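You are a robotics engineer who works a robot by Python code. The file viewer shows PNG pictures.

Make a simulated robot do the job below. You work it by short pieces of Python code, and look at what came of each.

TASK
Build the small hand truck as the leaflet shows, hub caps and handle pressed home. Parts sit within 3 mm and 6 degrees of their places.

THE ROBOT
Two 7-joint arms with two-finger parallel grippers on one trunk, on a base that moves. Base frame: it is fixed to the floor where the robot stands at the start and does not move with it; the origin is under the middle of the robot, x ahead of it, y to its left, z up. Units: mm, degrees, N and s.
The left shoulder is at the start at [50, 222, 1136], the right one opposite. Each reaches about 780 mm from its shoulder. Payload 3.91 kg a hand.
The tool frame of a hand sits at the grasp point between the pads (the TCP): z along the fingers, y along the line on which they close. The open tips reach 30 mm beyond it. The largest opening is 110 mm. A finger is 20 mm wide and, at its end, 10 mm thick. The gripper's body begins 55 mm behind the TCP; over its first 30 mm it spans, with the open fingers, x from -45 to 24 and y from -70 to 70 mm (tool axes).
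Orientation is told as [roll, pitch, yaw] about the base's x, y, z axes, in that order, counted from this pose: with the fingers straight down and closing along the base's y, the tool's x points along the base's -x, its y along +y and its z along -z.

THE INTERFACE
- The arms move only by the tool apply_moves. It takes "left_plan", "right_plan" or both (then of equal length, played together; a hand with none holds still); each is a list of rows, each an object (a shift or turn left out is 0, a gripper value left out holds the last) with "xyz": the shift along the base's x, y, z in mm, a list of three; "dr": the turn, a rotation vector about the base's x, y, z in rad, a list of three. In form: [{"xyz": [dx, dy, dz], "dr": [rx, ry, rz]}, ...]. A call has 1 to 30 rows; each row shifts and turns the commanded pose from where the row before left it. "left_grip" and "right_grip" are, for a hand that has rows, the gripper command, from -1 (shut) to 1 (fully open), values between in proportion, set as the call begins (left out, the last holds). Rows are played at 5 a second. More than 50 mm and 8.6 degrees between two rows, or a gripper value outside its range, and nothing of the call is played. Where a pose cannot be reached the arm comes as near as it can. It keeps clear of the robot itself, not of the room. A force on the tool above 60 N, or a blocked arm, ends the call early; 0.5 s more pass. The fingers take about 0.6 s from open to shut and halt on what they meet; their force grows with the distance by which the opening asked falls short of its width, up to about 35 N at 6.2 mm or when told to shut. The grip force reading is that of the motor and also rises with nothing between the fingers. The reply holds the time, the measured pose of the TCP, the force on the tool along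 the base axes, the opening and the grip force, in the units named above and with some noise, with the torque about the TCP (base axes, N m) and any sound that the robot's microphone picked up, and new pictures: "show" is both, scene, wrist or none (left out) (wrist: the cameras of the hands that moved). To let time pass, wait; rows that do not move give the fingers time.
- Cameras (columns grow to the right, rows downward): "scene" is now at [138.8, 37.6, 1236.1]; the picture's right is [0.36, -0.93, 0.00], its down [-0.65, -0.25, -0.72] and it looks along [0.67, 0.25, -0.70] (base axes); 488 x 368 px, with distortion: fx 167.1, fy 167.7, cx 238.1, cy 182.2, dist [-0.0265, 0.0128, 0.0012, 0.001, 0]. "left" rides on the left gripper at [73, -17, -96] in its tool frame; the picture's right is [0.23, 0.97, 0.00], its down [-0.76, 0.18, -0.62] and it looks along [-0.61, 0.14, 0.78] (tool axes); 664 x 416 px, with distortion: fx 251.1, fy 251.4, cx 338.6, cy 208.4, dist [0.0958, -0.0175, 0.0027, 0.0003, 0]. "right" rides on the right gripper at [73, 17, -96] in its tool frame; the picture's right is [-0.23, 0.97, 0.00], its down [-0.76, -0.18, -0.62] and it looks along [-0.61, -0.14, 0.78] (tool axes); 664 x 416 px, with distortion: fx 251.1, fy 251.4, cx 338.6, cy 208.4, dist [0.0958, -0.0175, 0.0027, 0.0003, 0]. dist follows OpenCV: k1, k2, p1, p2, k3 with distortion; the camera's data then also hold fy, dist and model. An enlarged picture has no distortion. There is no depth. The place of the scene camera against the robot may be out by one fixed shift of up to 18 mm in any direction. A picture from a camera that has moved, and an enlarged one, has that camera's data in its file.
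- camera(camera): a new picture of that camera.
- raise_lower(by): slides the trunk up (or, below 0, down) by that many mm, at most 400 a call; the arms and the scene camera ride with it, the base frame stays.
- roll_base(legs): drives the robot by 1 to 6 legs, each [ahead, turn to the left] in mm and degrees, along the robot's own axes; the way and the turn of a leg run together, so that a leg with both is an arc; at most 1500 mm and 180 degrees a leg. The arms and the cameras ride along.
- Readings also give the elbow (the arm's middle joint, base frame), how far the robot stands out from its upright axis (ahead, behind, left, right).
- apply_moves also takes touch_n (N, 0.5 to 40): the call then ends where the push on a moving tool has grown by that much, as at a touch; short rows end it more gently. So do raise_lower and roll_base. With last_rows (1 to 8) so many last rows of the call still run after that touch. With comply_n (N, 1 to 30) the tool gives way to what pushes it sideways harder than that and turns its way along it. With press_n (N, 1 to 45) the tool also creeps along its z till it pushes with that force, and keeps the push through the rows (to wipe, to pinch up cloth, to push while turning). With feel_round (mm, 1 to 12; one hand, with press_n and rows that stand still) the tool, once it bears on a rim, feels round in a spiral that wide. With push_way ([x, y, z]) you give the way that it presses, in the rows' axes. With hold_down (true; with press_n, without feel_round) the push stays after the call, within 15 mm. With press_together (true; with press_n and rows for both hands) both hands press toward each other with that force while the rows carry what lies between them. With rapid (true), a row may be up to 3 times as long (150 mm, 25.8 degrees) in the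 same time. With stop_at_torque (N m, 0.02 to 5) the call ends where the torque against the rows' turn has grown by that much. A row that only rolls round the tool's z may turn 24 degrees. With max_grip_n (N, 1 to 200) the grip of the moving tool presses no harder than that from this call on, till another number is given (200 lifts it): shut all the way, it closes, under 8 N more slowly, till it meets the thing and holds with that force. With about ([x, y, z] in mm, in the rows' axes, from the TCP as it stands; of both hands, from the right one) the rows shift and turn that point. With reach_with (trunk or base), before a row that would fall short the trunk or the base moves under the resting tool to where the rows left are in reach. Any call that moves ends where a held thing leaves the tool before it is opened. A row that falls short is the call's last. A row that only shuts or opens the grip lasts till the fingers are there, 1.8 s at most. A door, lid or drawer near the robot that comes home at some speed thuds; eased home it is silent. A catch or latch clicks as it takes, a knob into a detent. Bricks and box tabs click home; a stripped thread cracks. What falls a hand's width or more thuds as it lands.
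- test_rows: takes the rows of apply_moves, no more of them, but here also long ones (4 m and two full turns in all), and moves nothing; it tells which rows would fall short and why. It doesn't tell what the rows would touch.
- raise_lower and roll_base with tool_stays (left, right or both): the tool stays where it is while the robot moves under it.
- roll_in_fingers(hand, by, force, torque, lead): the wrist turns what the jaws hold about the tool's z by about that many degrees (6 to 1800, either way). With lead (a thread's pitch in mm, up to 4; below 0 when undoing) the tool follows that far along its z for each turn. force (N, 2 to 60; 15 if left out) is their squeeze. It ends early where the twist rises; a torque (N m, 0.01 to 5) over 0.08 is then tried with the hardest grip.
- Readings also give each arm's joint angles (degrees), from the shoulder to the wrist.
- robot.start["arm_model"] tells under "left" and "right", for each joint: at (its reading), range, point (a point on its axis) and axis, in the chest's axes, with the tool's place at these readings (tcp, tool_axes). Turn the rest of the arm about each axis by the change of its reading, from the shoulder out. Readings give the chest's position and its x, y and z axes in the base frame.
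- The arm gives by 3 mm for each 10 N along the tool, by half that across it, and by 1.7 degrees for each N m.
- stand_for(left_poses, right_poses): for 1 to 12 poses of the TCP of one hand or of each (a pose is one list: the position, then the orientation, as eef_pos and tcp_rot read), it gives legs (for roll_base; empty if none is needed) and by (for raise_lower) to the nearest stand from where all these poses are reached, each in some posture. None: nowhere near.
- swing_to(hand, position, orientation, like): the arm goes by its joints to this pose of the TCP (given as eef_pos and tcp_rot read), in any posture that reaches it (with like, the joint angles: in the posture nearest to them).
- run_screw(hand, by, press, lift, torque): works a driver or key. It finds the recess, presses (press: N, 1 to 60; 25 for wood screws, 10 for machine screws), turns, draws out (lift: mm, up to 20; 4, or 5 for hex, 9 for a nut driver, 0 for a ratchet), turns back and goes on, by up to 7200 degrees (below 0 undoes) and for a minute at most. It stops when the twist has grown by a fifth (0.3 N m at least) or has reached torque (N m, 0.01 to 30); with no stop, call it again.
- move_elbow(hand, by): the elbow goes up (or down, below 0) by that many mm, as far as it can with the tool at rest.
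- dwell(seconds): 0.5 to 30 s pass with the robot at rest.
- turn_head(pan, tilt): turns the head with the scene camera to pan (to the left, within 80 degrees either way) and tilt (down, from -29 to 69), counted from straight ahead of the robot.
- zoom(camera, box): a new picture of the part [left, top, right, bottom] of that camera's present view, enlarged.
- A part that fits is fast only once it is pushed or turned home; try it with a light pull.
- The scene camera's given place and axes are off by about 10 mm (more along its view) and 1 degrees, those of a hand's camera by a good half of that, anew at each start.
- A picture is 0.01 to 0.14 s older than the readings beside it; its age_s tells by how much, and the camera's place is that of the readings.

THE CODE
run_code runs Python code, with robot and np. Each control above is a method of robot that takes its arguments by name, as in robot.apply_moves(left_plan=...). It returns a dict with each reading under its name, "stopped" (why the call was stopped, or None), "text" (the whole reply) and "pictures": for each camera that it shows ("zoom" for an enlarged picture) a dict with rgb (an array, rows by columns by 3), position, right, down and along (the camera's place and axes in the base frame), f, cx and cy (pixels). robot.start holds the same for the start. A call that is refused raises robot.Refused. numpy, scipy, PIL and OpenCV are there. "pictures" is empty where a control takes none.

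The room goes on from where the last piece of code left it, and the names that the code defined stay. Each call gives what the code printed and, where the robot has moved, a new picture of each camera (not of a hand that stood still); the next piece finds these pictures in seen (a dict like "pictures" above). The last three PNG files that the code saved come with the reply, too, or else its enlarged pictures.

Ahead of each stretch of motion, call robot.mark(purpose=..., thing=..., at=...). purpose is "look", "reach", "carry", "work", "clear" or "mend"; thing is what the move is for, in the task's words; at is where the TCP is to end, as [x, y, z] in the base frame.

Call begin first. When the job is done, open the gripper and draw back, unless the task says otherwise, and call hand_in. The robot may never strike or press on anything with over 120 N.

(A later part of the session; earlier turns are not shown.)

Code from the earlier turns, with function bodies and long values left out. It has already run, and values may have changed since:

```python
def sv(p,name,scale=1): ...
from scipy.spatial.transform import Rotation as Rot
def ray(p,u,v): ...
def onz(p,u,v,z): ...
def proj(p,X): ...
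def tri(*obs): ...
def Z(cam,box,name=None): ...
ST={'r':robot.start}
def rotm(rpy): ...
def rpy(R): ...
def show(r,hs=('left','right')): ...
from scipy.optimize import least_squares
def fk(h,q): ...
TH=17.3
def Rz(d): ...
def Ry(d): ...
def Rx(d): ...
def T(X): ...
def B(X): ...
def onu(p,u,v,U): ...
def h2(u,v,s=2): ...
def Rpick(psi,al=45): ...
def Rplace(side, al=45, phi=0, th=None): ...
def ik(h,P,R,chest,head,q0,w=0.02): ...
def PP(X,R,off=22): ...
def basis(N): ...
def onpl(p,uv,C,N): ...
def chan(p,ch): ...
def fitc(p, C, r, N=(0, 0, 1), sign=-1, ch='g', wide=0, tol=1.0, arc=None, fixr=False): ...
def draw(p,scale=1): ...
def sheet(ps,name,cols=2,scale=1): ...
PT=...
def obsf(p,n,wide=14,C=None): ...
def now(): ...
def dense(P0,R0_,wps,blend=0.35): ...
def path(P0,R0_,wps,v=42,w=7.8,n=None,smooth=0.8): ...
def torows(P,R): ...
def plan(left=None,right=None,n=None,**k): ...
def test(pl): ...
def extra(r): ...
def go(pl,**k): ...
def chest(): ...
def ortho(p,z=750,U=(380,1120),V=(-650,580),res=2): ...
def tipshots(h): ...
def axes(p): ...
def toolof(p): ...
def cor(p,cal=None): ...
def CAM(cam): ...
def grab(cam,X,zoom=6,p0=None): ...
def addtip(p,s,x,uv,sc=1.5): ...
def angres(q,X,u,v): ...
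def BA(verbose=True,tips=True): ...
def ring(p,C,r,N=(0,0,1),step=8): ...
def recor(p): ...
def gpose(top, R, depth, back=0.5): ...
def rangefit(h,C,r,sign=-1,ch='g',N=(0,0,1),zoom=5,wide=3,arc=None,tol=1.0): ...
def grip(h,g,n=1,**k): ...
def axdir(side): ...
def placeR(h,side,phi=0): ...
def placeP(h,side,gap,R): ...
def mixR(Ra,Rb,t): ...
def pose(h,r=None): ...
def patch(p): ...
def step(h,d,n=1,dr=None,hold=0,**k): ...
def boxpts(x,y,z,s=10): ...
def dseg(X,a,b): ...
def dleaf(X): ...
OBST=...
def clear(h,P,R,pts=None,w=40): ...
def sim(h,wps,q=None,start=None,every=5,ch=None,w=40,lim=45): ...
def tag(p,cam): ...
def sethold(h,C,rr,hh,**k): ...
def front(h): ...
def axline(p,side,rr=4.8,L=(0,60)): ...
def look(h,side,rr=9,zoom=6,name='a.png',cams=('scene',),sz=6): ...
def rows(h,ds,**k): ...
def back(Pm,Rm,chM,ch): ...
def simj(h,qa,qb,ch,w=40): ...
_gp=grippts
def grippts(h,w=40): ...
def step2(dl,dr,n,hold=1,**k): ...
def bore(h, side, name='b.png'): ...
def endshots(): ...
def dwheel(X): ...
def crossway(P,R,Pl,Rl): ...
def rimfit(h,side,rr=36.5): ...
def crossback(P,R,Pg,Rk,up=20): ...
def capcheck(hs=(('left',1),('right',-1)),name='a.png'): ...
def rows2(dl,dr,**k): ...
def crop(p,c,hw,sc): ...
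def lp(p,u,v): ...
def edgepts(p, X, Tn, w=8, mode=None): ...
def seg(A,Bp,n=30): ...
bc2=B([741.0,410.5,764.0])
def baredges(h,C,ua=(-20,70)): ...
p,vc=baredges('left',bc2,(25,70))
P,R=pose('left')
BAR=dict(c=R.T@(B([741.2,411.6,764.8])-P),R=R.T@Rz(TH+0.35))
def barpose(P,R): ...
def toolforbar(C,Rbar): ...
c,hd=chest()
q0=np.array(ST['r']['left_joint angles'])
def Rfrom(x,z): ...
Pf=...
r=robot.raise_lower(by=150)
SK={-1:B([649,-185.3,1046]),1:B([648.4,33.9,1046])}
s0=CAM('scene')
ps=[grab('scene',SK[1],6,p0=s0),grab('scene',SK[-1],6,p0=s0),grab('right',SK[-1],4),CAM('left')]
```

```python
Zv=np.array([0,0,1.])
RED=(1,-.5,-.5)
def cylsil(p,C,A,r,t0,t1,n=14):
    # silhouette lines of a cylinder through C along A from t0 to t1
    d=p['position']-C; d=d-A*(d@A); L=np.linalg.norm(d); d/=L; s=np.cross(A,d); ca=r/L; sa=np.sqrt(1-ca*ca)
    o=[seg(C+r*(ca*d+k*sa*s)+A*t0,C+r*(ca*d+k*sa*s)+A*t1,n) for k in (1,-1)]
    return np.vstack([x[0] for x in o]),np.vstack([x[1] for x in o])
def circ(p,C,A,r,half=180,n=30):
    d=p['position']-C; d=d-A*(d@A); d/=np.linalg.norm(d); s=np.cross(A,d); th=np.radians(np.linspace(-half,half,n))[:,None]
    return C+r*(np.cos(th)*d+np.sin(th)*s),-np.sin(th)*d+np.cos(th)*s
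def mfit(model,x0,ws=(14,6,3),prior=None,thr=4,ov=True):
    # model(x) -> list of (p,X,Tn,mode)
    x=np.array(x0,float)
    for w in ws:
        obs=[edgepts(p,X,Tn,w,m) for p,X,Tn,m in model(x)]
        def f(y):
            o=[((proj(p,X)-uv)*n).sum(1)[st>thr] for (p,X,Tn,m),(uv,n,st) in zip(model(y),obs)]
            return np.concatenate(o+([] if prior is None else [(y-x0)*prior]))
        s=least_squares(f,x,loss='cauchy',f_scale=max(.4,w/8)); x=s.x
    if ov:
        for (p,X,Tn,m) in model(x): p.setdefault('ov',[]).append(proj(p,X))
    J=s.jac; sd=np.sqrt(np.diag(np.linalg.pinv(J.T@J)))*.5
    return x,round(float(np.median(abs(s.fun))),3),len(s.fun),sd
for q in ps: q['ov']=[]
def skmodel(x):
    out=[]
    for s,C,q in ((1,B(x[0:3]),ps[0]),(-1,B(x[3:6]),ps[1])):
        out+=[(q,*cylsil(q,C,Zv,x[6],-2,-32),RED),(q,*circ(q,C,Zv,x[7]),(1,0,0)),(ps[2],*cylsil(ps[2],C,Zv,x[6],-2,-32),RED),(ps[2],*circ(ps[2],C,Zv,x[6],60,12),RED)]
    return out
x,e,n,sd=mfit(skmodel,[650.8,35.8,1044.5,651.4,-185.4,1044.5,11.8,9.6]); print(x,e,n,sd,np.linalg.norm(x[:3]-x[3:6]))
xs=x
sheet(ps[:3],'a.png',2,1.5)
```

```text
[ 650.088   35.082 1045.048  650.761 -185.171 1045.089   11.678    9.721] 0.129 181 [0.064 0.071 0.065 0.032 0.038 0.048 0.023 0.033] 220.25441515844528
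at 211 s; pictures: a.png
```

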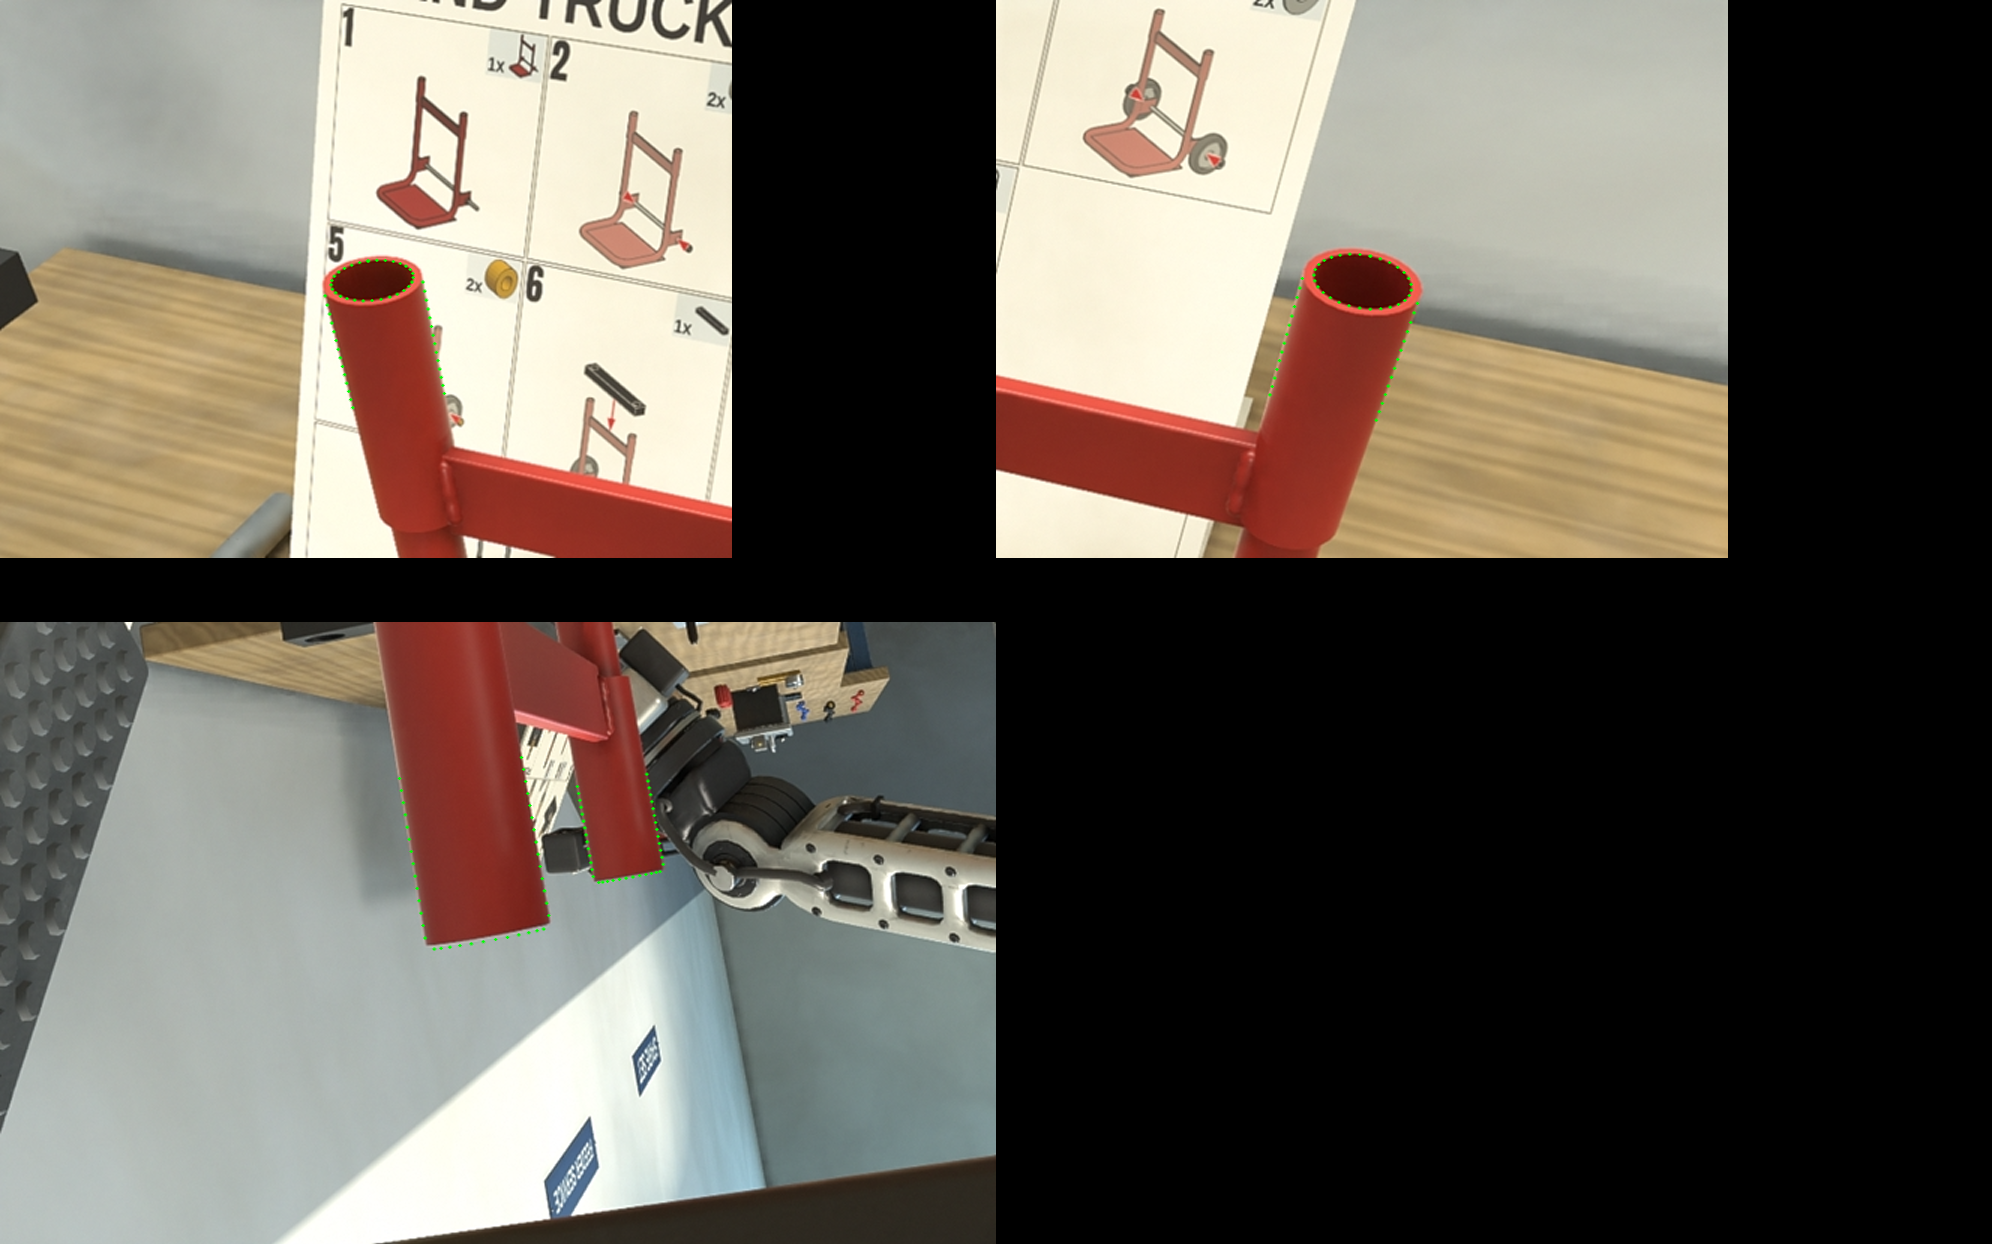

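```python
SK={1:B(xs[:3]),-1:B(xs[3:6])}; SC=(SK[1]+SK[-1])/2; sd_=SK[-1]-SK[1]; SY=np.degrees(np.arctan2(sd_[1],sd_[0])); print(T(SC),SY-TH)
XL={'left':None,'right':None}
def grippts(h,w=40):
    G=_gp(h,w)
    if XL[h] is not None: G['load']=XL[h]
    return G
XL['left']=BAR['c']+boxpts((-130,130),(-19,19),(-24,0))@BAR['R'].T
OBST.pop('bar',None)
P,R=pose('left')
Pf,Rf=toolforbar(SC+[0,0,24+12],Rz(SY))
wl=[(B([705,345,1040]),mixR(R,Rf,0.12)),(B([660,160,1140]),mixR(R,Rf,0.6)),(Pf+B([0,20,30]),mixR(R,Rf,0.97)),(Pf,Rf,16)]
q1=sim('left',wl,w=38,every=4,lim=70)
pl=plan(left=wl); test(pl)
```

```text
[ 650.424  -75.044 1045.069] -89.82495473149237
4 [ 115.   73. -116.   70.  -68.   58.  -26.] e0 elbow [ 320.  288. 1167.] wrist [ 598.  369. 1176.] tcp [ 708.  351. 1023.]
8 [ 125.   74. -110.   85.  -62.   75.  -36.] e0 elbow [ 309.  288. 1181.] wrist [ 588.  297. 1256.] tcp [ 677.  229. 1102.]
12 [ 124.   65. -105.   95.  -50.   78.  -43.] e0 elbow [ 347.  274. 1207.] wrist [ 610.  186. 1287.] tcp [ 656.   85. 1133.]
16 [ 118.   49. -102.   99.  -44.   72.  -50.] e0 elbow [ 419.  234. 1224.] wrist [ 645.   60. 1265.] tcp [ 650.  -52. 1111.]
18 [ 116.   48. -102.  100.  -45.   69.  -51.] e0 elbow [ 427.  230. 1219.] wrist [ 649.   47. 1246.] tcp [ 650.  -65. 1092.]
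  clear {'fing/frame': (48, 13), 'body/frame': (62, 18), 'load/frame': (6, 18)}
rows {'left_plan': 18}
every row is in reach
at 211 s; pictures: scene
```

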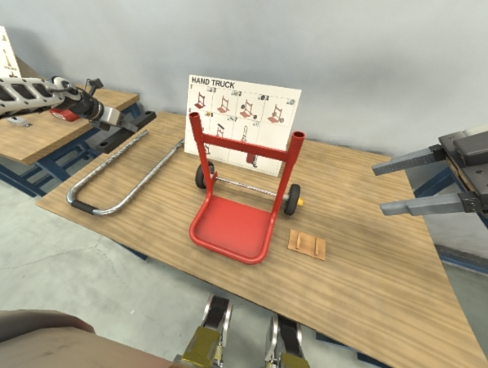

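```python
robot.mark(purpose='carry',thing='cross bar',at=[float(x) for x in Pf])
r=go(pl)
def shots():
    s0=CAM('scene'); return [grab('scene',SK[1]+[0,0,5],6,p0=s0),grab('scene',SK[-1]+[0,0,5],6,p0=s0),grab('right',SK[-1]+B([-8,0,3]),4.5)]
def barlines(C,Rb_,L=130,W=19,H=24):
    V=lambda a,b,c:C+Rb_@np.array([a*L,b*W,-c*H])
    return V
ps=shots(); C,Rb_=barpose(*pose('left')); V=barlines(C,Rb_)
for q in ps:
    for s in SK: ring(q,SK[s],11.7,step=15); ring(q,C-Rb_[:,0]*110*s,12.4,step=15)
    q['ov'].append(proj(q,np.array([V(a,b,c) for a in (1,-1) for b in (1,-1) for c in np.linspace(0,1,6)])))
sheet(ps,'a.png',2,1.5)
```

```text
>> stops so far: 1
t 214.5 stopped: None
  left [641.0, 132.4, 1092.7] [-0.4, 36.1, 107.2] F [0.8, 1.3, -1.2] T [0.02, 0.01, 0.03] w 37.3 gf 35.2 q [115.8, 47.7, -103.0, 99.7, -44.8, 69.2, -51.3]
at 215 s; pictures: scene, left, a.png
```

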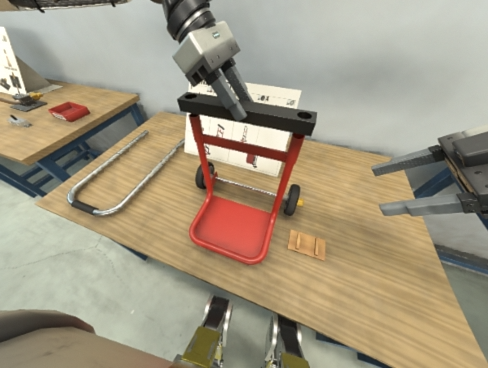

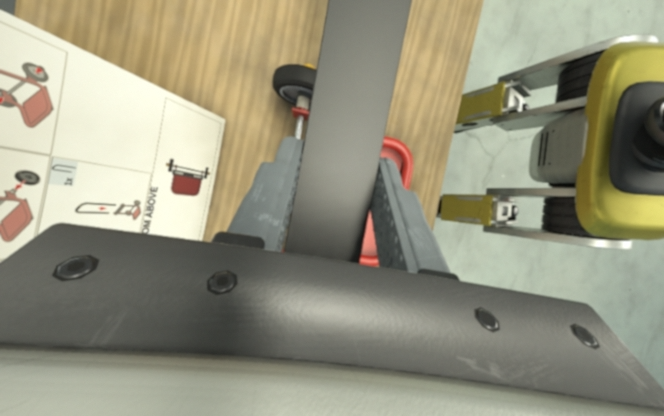

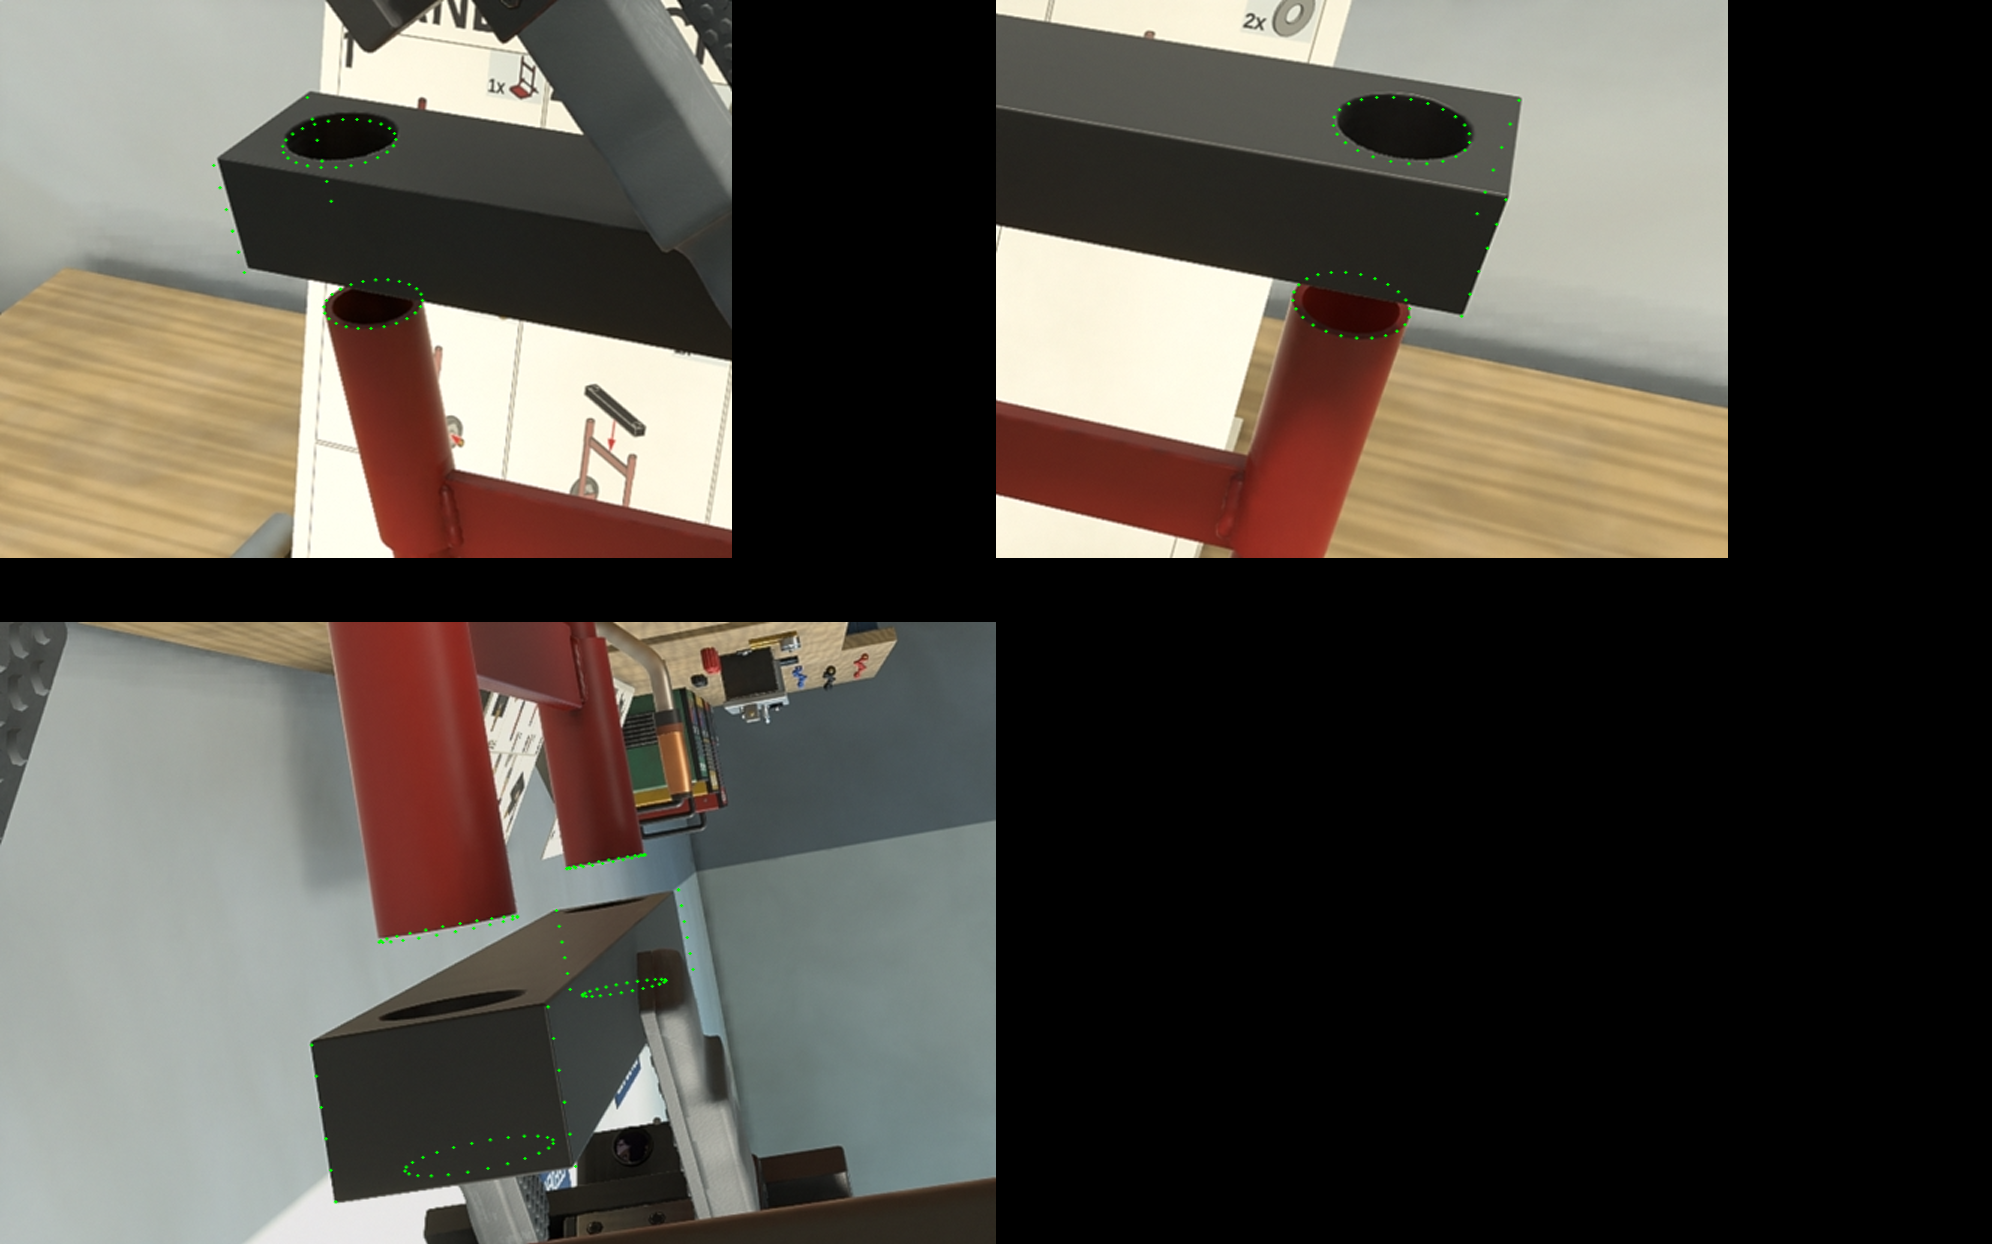

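```python
def fitsk(ps,top=True,t0=-4,t1=-32):
    def m(x):
        out=[]
        for C,q in ((B(x[0:3]),ps[0]),(B(x[3:6]),ps[1])):
            out+=[(q,*cylsil(q,C,Zv,11.68,t0-4,t1),RED),(ps[2],*cylsil(ps[2],C,Zv,11.68,t0,t1),RED)]
            if top: out+=[(ps[2],*circ(ps[2],C,Zv,11.68,60,12),RED)]
        return out
    x0=np.r_[T(SK[1]),T(SK[-1])]
    x,e,n,sd=mfit(m,x0,prior=np.ones(6)*.2); print('sockets',x.round(2),e,n); return {1:B(x[:3]),-1:B(x[3:])}
DIM=np.array([130,19,24,12.4])
def fitbar(ps,dims=False,ws=(14,6,3)):
    C0,R0=barpose(*pose('left'))
    def pp(x): return C0+B(x[:3]),Rot.from_rotvec(B(x[3:6])/110).as_matrix()@R0
    def m(x):
        C,Rr=pp(x); L,W,H,rh=x[6:10]; V=lambda a,b,c:C+Rr@np.array([a*L,b*W,-c*H]); up=Rr[:,2]
        def E(a,b,t0=.06,t1=.94,n=14): a,b=V(*a),V(*b); return seg(a+(b-a)*t0,a+(b-a)*t1,n)
        o=[]
        # bar x: to the right socket; bar y: +u (far side)
        for q,a in ((ps[0],-1),(ps[1],1)):
            o+=[(q,*E((a,1,0),(-a,1,0),.02,.25),None),(q,*E((a,-1,1),(-a,-1,1),.18,.36),None),(q,*E((a,1,0),(a,-1,0)),None),(q,*E((a,-1,0),(a,-1,1)),None),(q,*circ(q,C+Rr[:,0]*110*a,up,rh),None)]
        q=ps[2]
        o+=[(q,*E((1,1,0),(1,1,1)),None),(q,*E((1,1,0),(1,-1,0)),None),(q,*E((1,-1,0),(1,-1,1)),None),(q,*E((-1,-1,1),(-1,-1,0),.06,.5,8),None),(q,*E((1,1,1),(-1,1,1)),None)]
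        return o
    x0=np.r_[np.zeros(6),DIM]
    x,e,n,sd=mfit(m,x0,ws=ws,prior=np.r_[np.ones(6)*.1,np.ones(4)*(.5 if dims else 100)]); print('bar',x.round(2),e,n,sd.round(2))
    return pp(x)+(x,)
def barerr(ps,**k):
    for q in ps: q['ov']=[]
    S=fitsk(ps); C,Rr,x=fitbar(ps,**k)
    e={s:T(C-Rr[:,0]*110*s-Rr[:,2]*x[8]-S[s]) for s in S}; print('hole-socket: left',e[1].round(2),'right',e[-1].round(2),'up',T(Rr[:,2]).round(4))
    sheet(ps,'a.png',2,1.5); return e,Rr,x
e,Rr_,x=barerr(ps,dims=True)
```

```text
sockets [ 650.17   35.12 1044.46  650.86 -185.16 1044.3 ] 0.004 123
bar [  0.79  -0.33   0.84   0.27   0.25  -0.31 129.98  18.69  24.78  12.31] 0.187 241 [0.05 0.04 0.03 0.03 0.23 0.04 0.05 0.02 0.06 0.05]
hole-socket: left [ 2.2   0.19 13.6 ] right [ 1.62  0.47 13.6 ] up [ 0.004 -0.001  1.   ]
at 215 s; pictures: a.png
```

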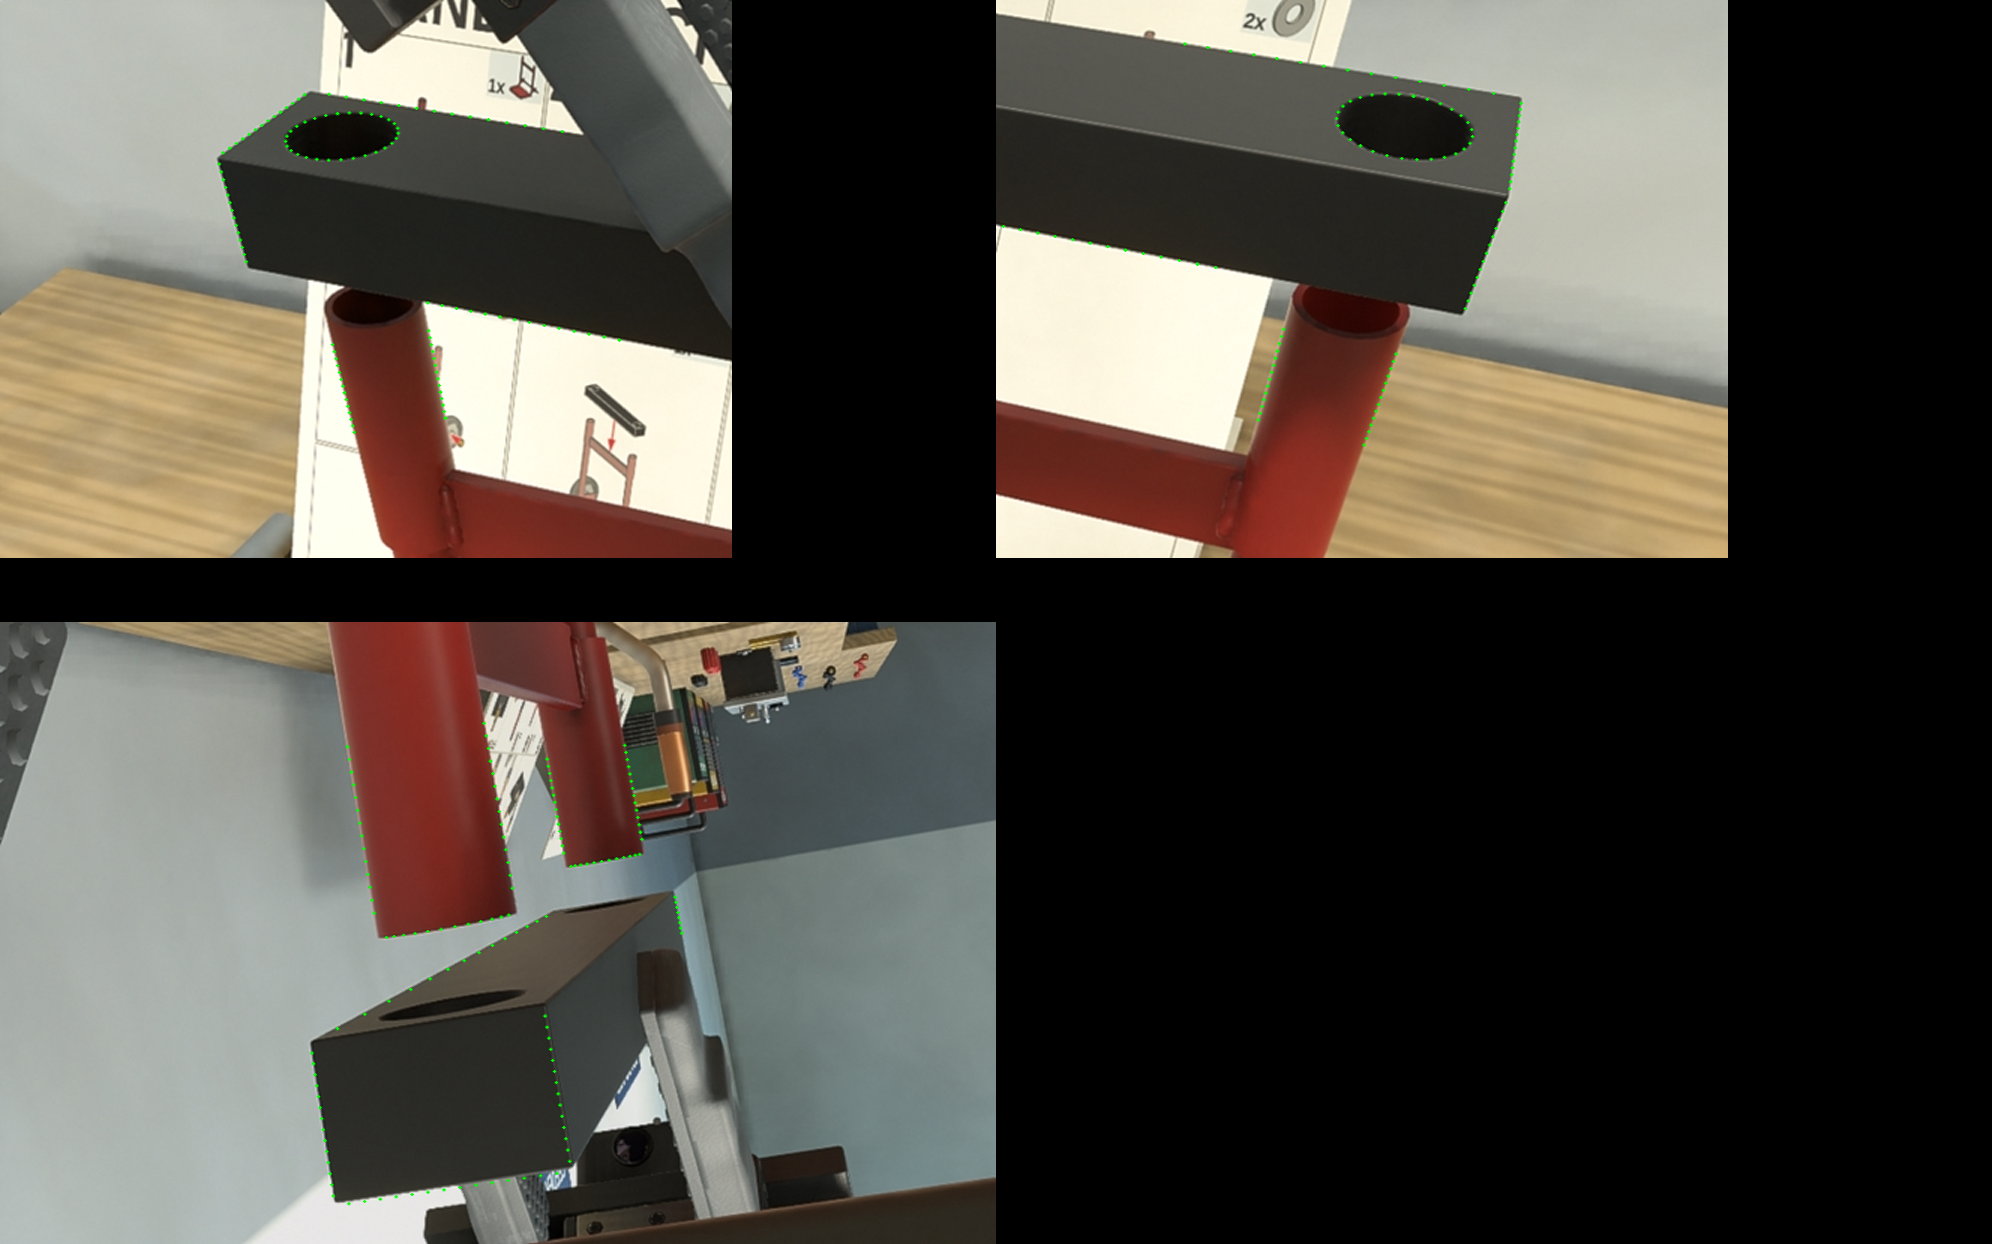

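```python
DIM=np.array([130,18.75,24.1,12.35])
def shots():
    s0=CAM('scene'); ps=[grab('scene',SK[1]+[0,0,5],6,p0=s0),grab('scene',SK[-1]+[0,0,5],6,p0=s0),grab('right',SK[-1]+B([-8,0,3]),4.5)]
    ps[2]['position']=ps[2]['position']+[0,0,0.7]; return ps
ps[2]['position']=ps[2]['position']+[0,0,0.7]
e,Rr_,x=barerr(ps)
m=(e[1]+e[-1])/2; yaw=(e[1][0]-e[-1][0])/220
r=step('left',np.array([-m[0],-m[1],-(m[2]-2.5)]),3,dr=[0,0,yaw],hold=2)
ps=shots(); e,Rr_,x=barerr(ps)
```

```text
sockets [ 650.17   35.12 1045.16  650.86 -185.16 1045.  ] 0.018 124
bar [  0.72  -0.32   0.86   0.22  -0.03  -0.34 130.    18.75  24.62  12.35] 0.207 245 [0.04 0.03 0.03 0.03 0.19 0.03 0.01 0.01 0.06 0.01]
hole-socket: left [ 2.22  0.2  13.03] right [ 1.58  0.48 13.13] up [ 0.001 -0.     1.   ]
  >> stops so far: 1
t 215.6 stopped: None
  left [638.5, 133.0, 1082.0] [-0.3, 36.1, 107.3] F [0.0, 0.0, -1.0] T [0.04, -0.01, 0.02] w 37.3 gf 35.3 q [114.8, 48.4, -103.4, 101.1, -45.8, 67.8, -51.3]
  moved [ -2.2   1.3 -10.7] F [ 0.  0. -1.]
sockets [ 650.16   35.16 1045.    650.79 -185.16 1045.01] 0.115 117
bar [  0.37  -1.87   0.54   0.14   0.1   -0.34 130.    18.75  24.62  12.35] 0.224 235 [0.04 0.03 0.03 0.03 0.19 0.03 0.01 0.01 0.06 0.01]
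hole-socket: left [-0.47 -0.09  2.09] right [-0.89  0.22  2.17] up [0.004 0.    1.   ]
at 216 s; pictures: scene, left, a.png
```

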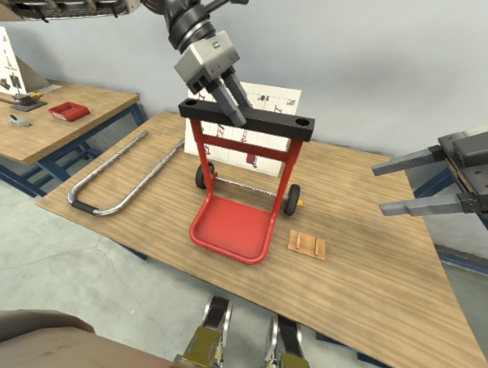

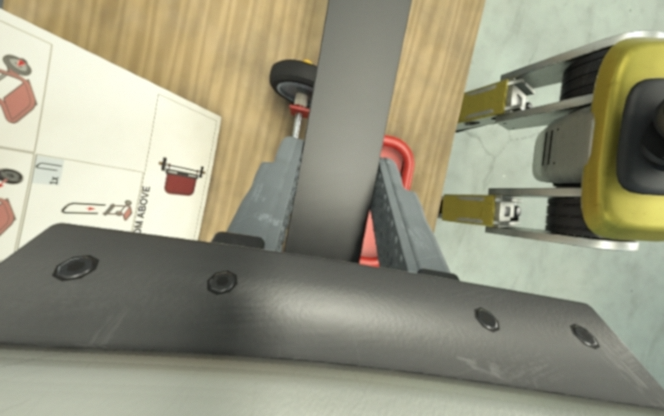

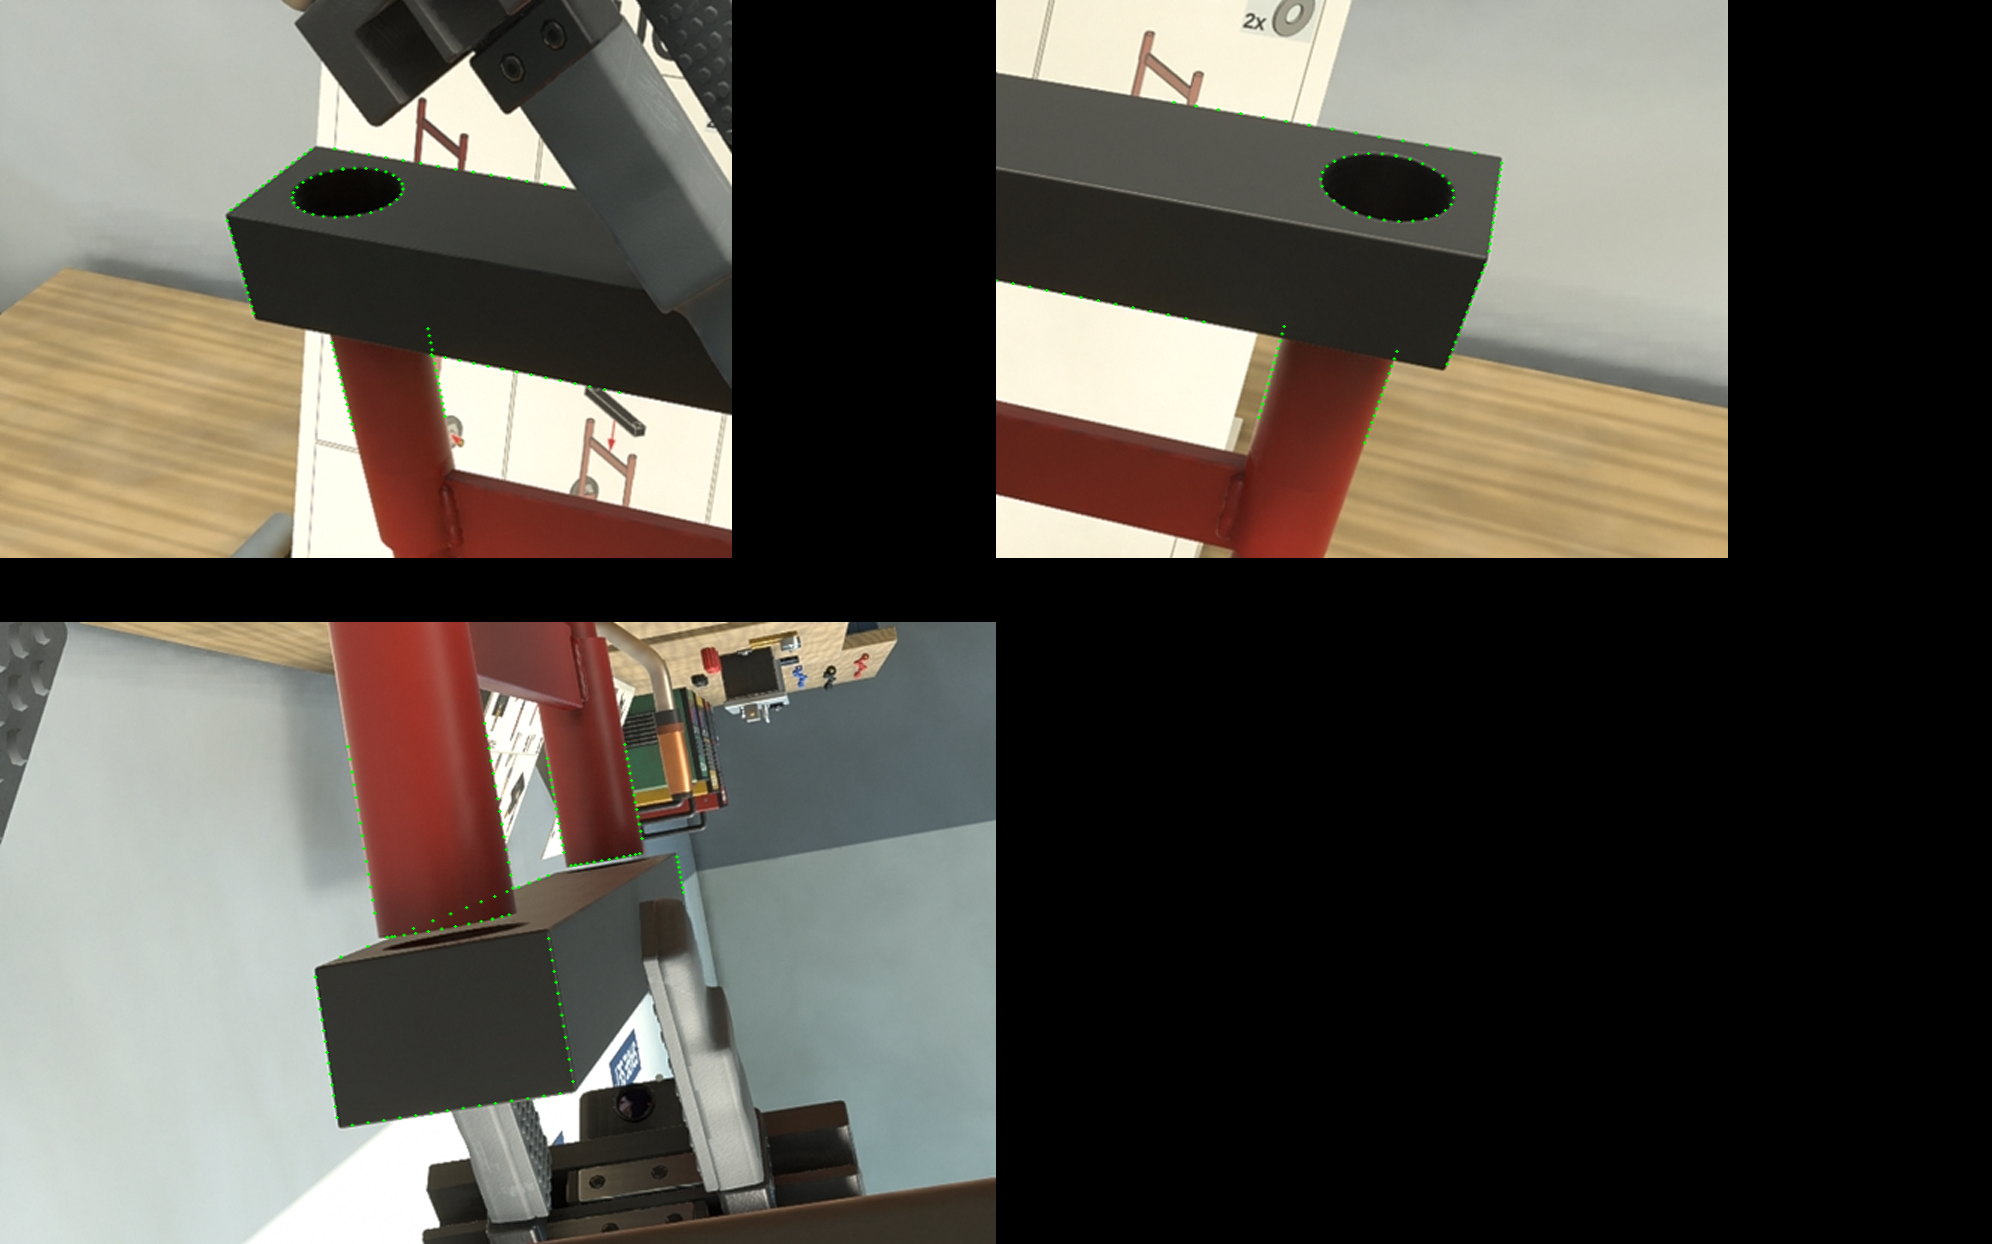

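```python
m=(e[1]+e[-1])/2; yaw=(e[1][0]-e[-1][0])/220
q=ps[1]; print('cross member top',T(onpl(q,[(104/1.5,421/1.5)],SK[-1],B([1,0,0]))))
robot.mark(purpose='carry',thing='cross bar',at=[float(x) for x in pose('left')[0]-[0,0,45]])
P0=pose('left')[0]
rw=[{'xyz':[float(x) for x in B([-m[0],-m[1],-0.4])],'dr':[0,0,float(yaw)]}]+[{'xyz':[0,0,-d]} for d in (0.6,0.8,1,1,1,1.5)]
r=go({'left_plan':rw},touch_n=5); print(T(pose('left')[0]-P0),T(r['left_force']))
ps=shots(); e,Rr_,x=barerr(ps)
```

```text
cross member top [[ 650.761 -138.892 1002.439]]
  >> stops so far: 1
  >> stopped in row 6 (left hand): the force on the tool changed by as much as was asked; the commanded pose now lies on the row's line, as far along as the tool got
t 217.3 stopped: stopped in row 6 (left hand): the force on the tool changed by as much as was asked; the commanded pose now lies on the row's line, as far along as the tool got
  left [639.9, 130.6, 1080.7] [-0.4, 36.1, 107.8] F [0.3, 0.6, -0.2] T [0.11, 0.02, -0.03] w 37.3 gf 34.9 q [114.7, 48.3, -103.4, 101.4, -46.2, 67.2, -50.6]
[ 0.623 -2.708 -1.3  ] [ 0.465  0.484 -0.2  ]
sockets [ 650.08   35.06 1048.9   650.72 -185.21 1045.6 ] 0.201 101
bar [  0.04  -0.3   -0.08   0.26   0.15  -0.52 130.    18.75  24.1   12.35] 0.23 235 [0.04 0.03 0.03 0.03 0.21 0.03 0.01 0.01 0.01 0.01]
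hole-socket: left [-0.87 -1.11 -3.09] right [ 0.5  -0.83  0.07] up [ 0.003 -0.001  1.   ]
at 217 s; pictures: scene, a.png
```

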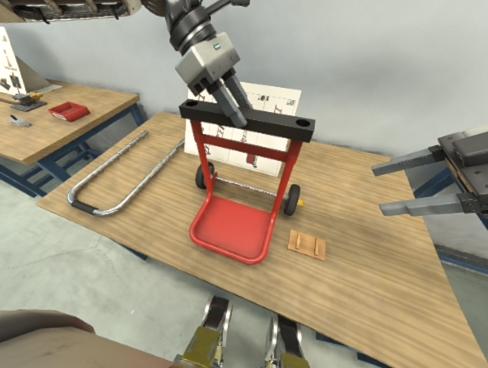

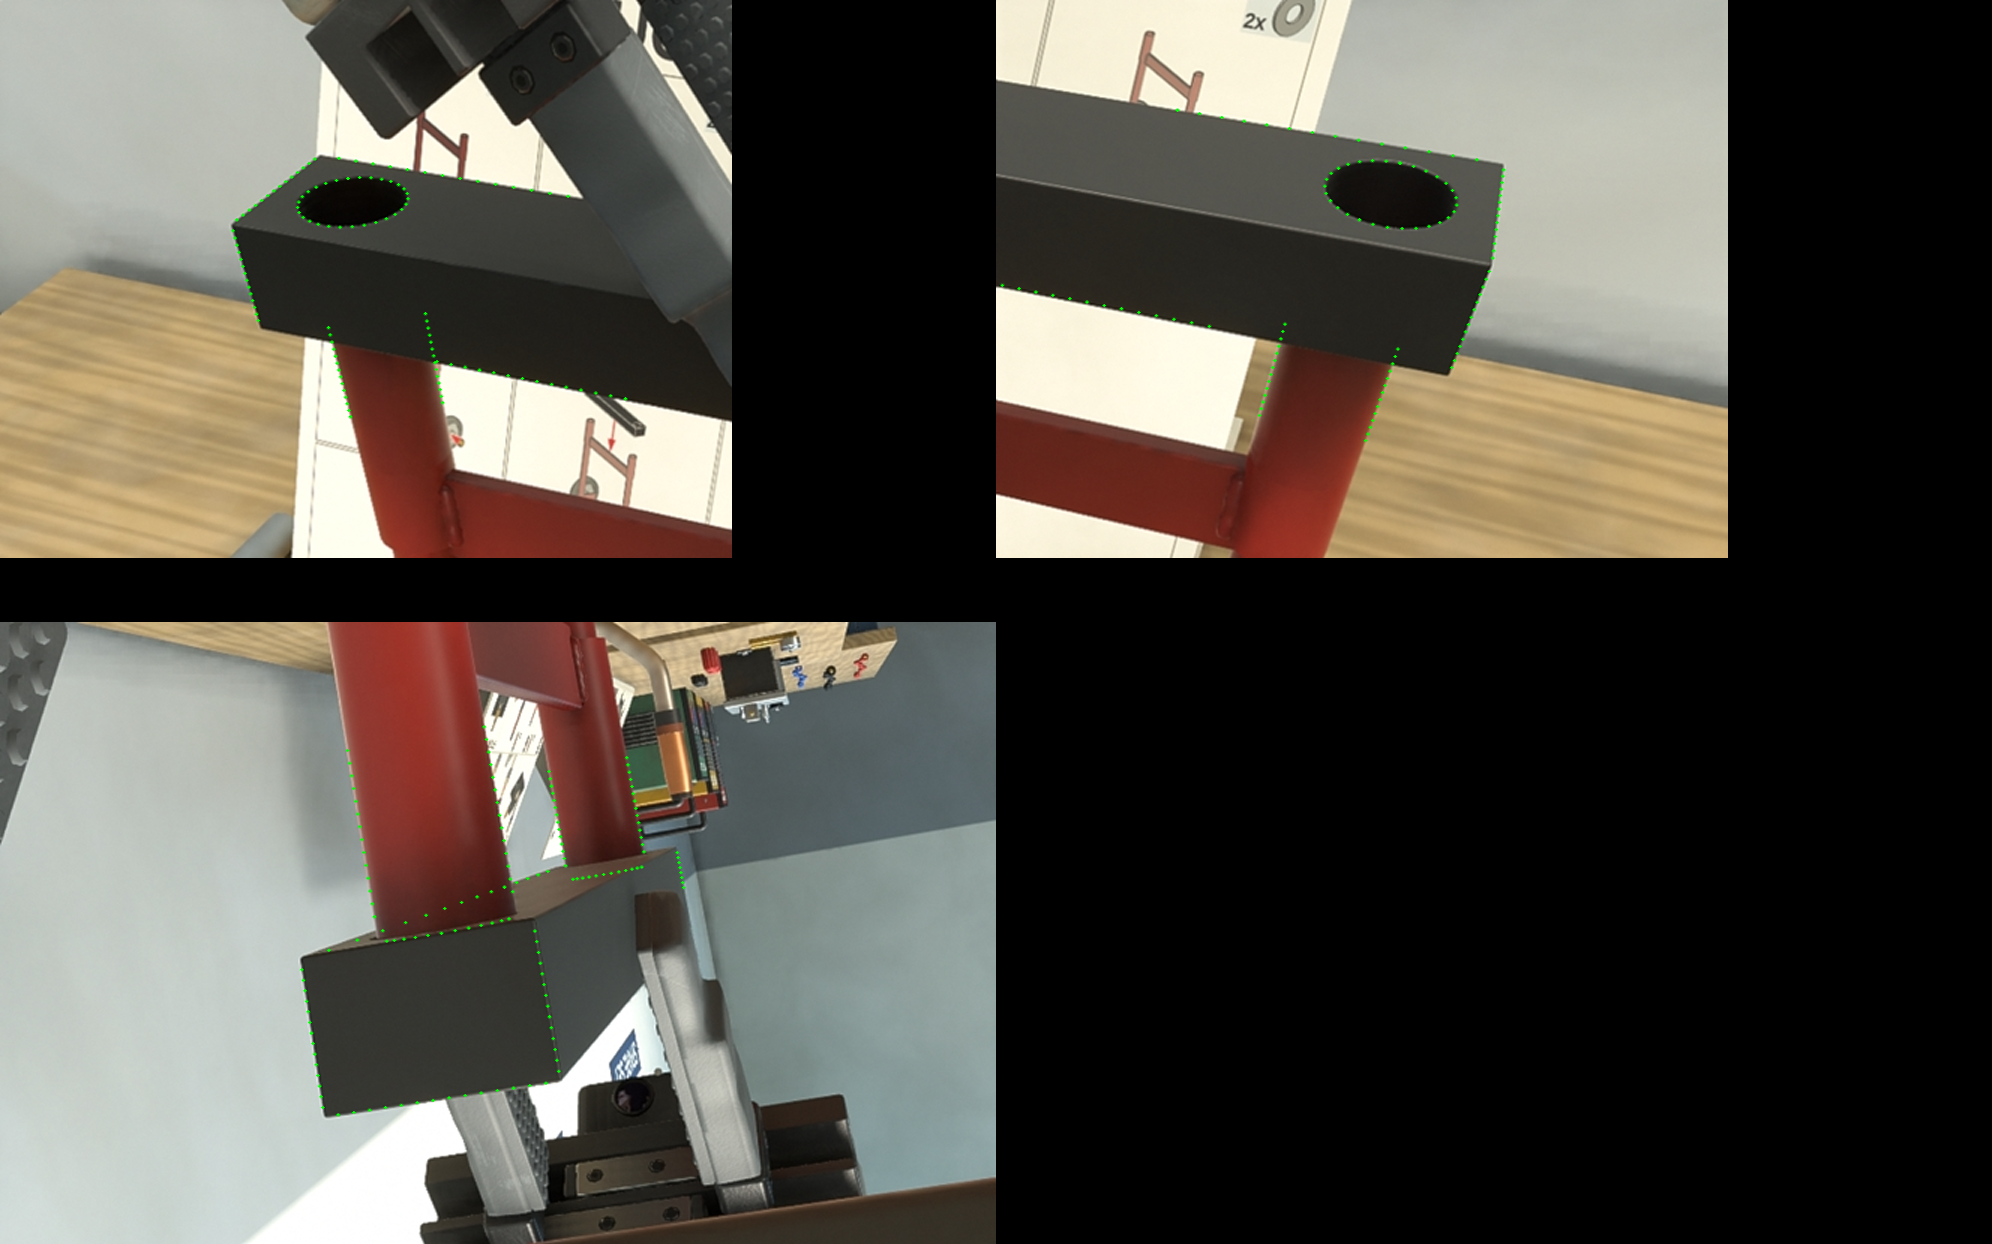

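```python
def barerr(ps,**k):
    for q in ps: q['ov']=[]
    S=fitsk(ps,top=False,t0=-14,t1=-38); S={s:np.r_[S[s][:2],1045.4] for s in S}; C,Rr,x=fitbar(ps,**k)
    e={s:T(C-Rr[:,0]*110*s-Rr[:,2]*x[8]-S[s]) for s in S}; print('hole-socket: left',e[1].round(2),'right',e[-1].round(2),'up',T(Rr[:,2]).round(4))
    sheet(ps,'a.png',2,1.2); return e,Rr,x
m=(e[1]+e[-1])/2; yaw=(e[1][0]-e[-1][0])/220
r=step('left',np.array([-m[0],-m[1],0]),2,dr=[0,0,yaw],hold=2)
ps=shots(); e,Rr_,x=barerr(ps)
```

```text
>> stops so far: 1
t 218.2 stopped: None
  left [639.4, 130.6, 1080.2] [-0.4, 36.2, 107.4] F [-0.3, 0.3, -1.5] T [0.02, -0.03, -0.01] w 37.3 gf 35.1 q [114.6, 48.4, -103.3, 101.3, -46.0, 67.7, -51.2]
  moved [-0.5  0.1 -0.5] F [-0.2  0.4 -1.5]
sockets [ 650.18   35.12 1045.05  650.81 -185.17 1045.09] 0.125 102
bar [ -0.23   0.71   1.08   0.53   0.21  -0.72 130.    18.75  24.64  12.35] 0.213 231 [0.04 0.03 0.03 0.03 0.2  0.03 0.01 0.01 0.07 0.01]
hole-socket: left [-0.82 -0.02  0.62] right [-1.39  0.27  0.33] up [ 0.003 -0.001  1.   ]
at 218 s; pictures: scene, a.png
```

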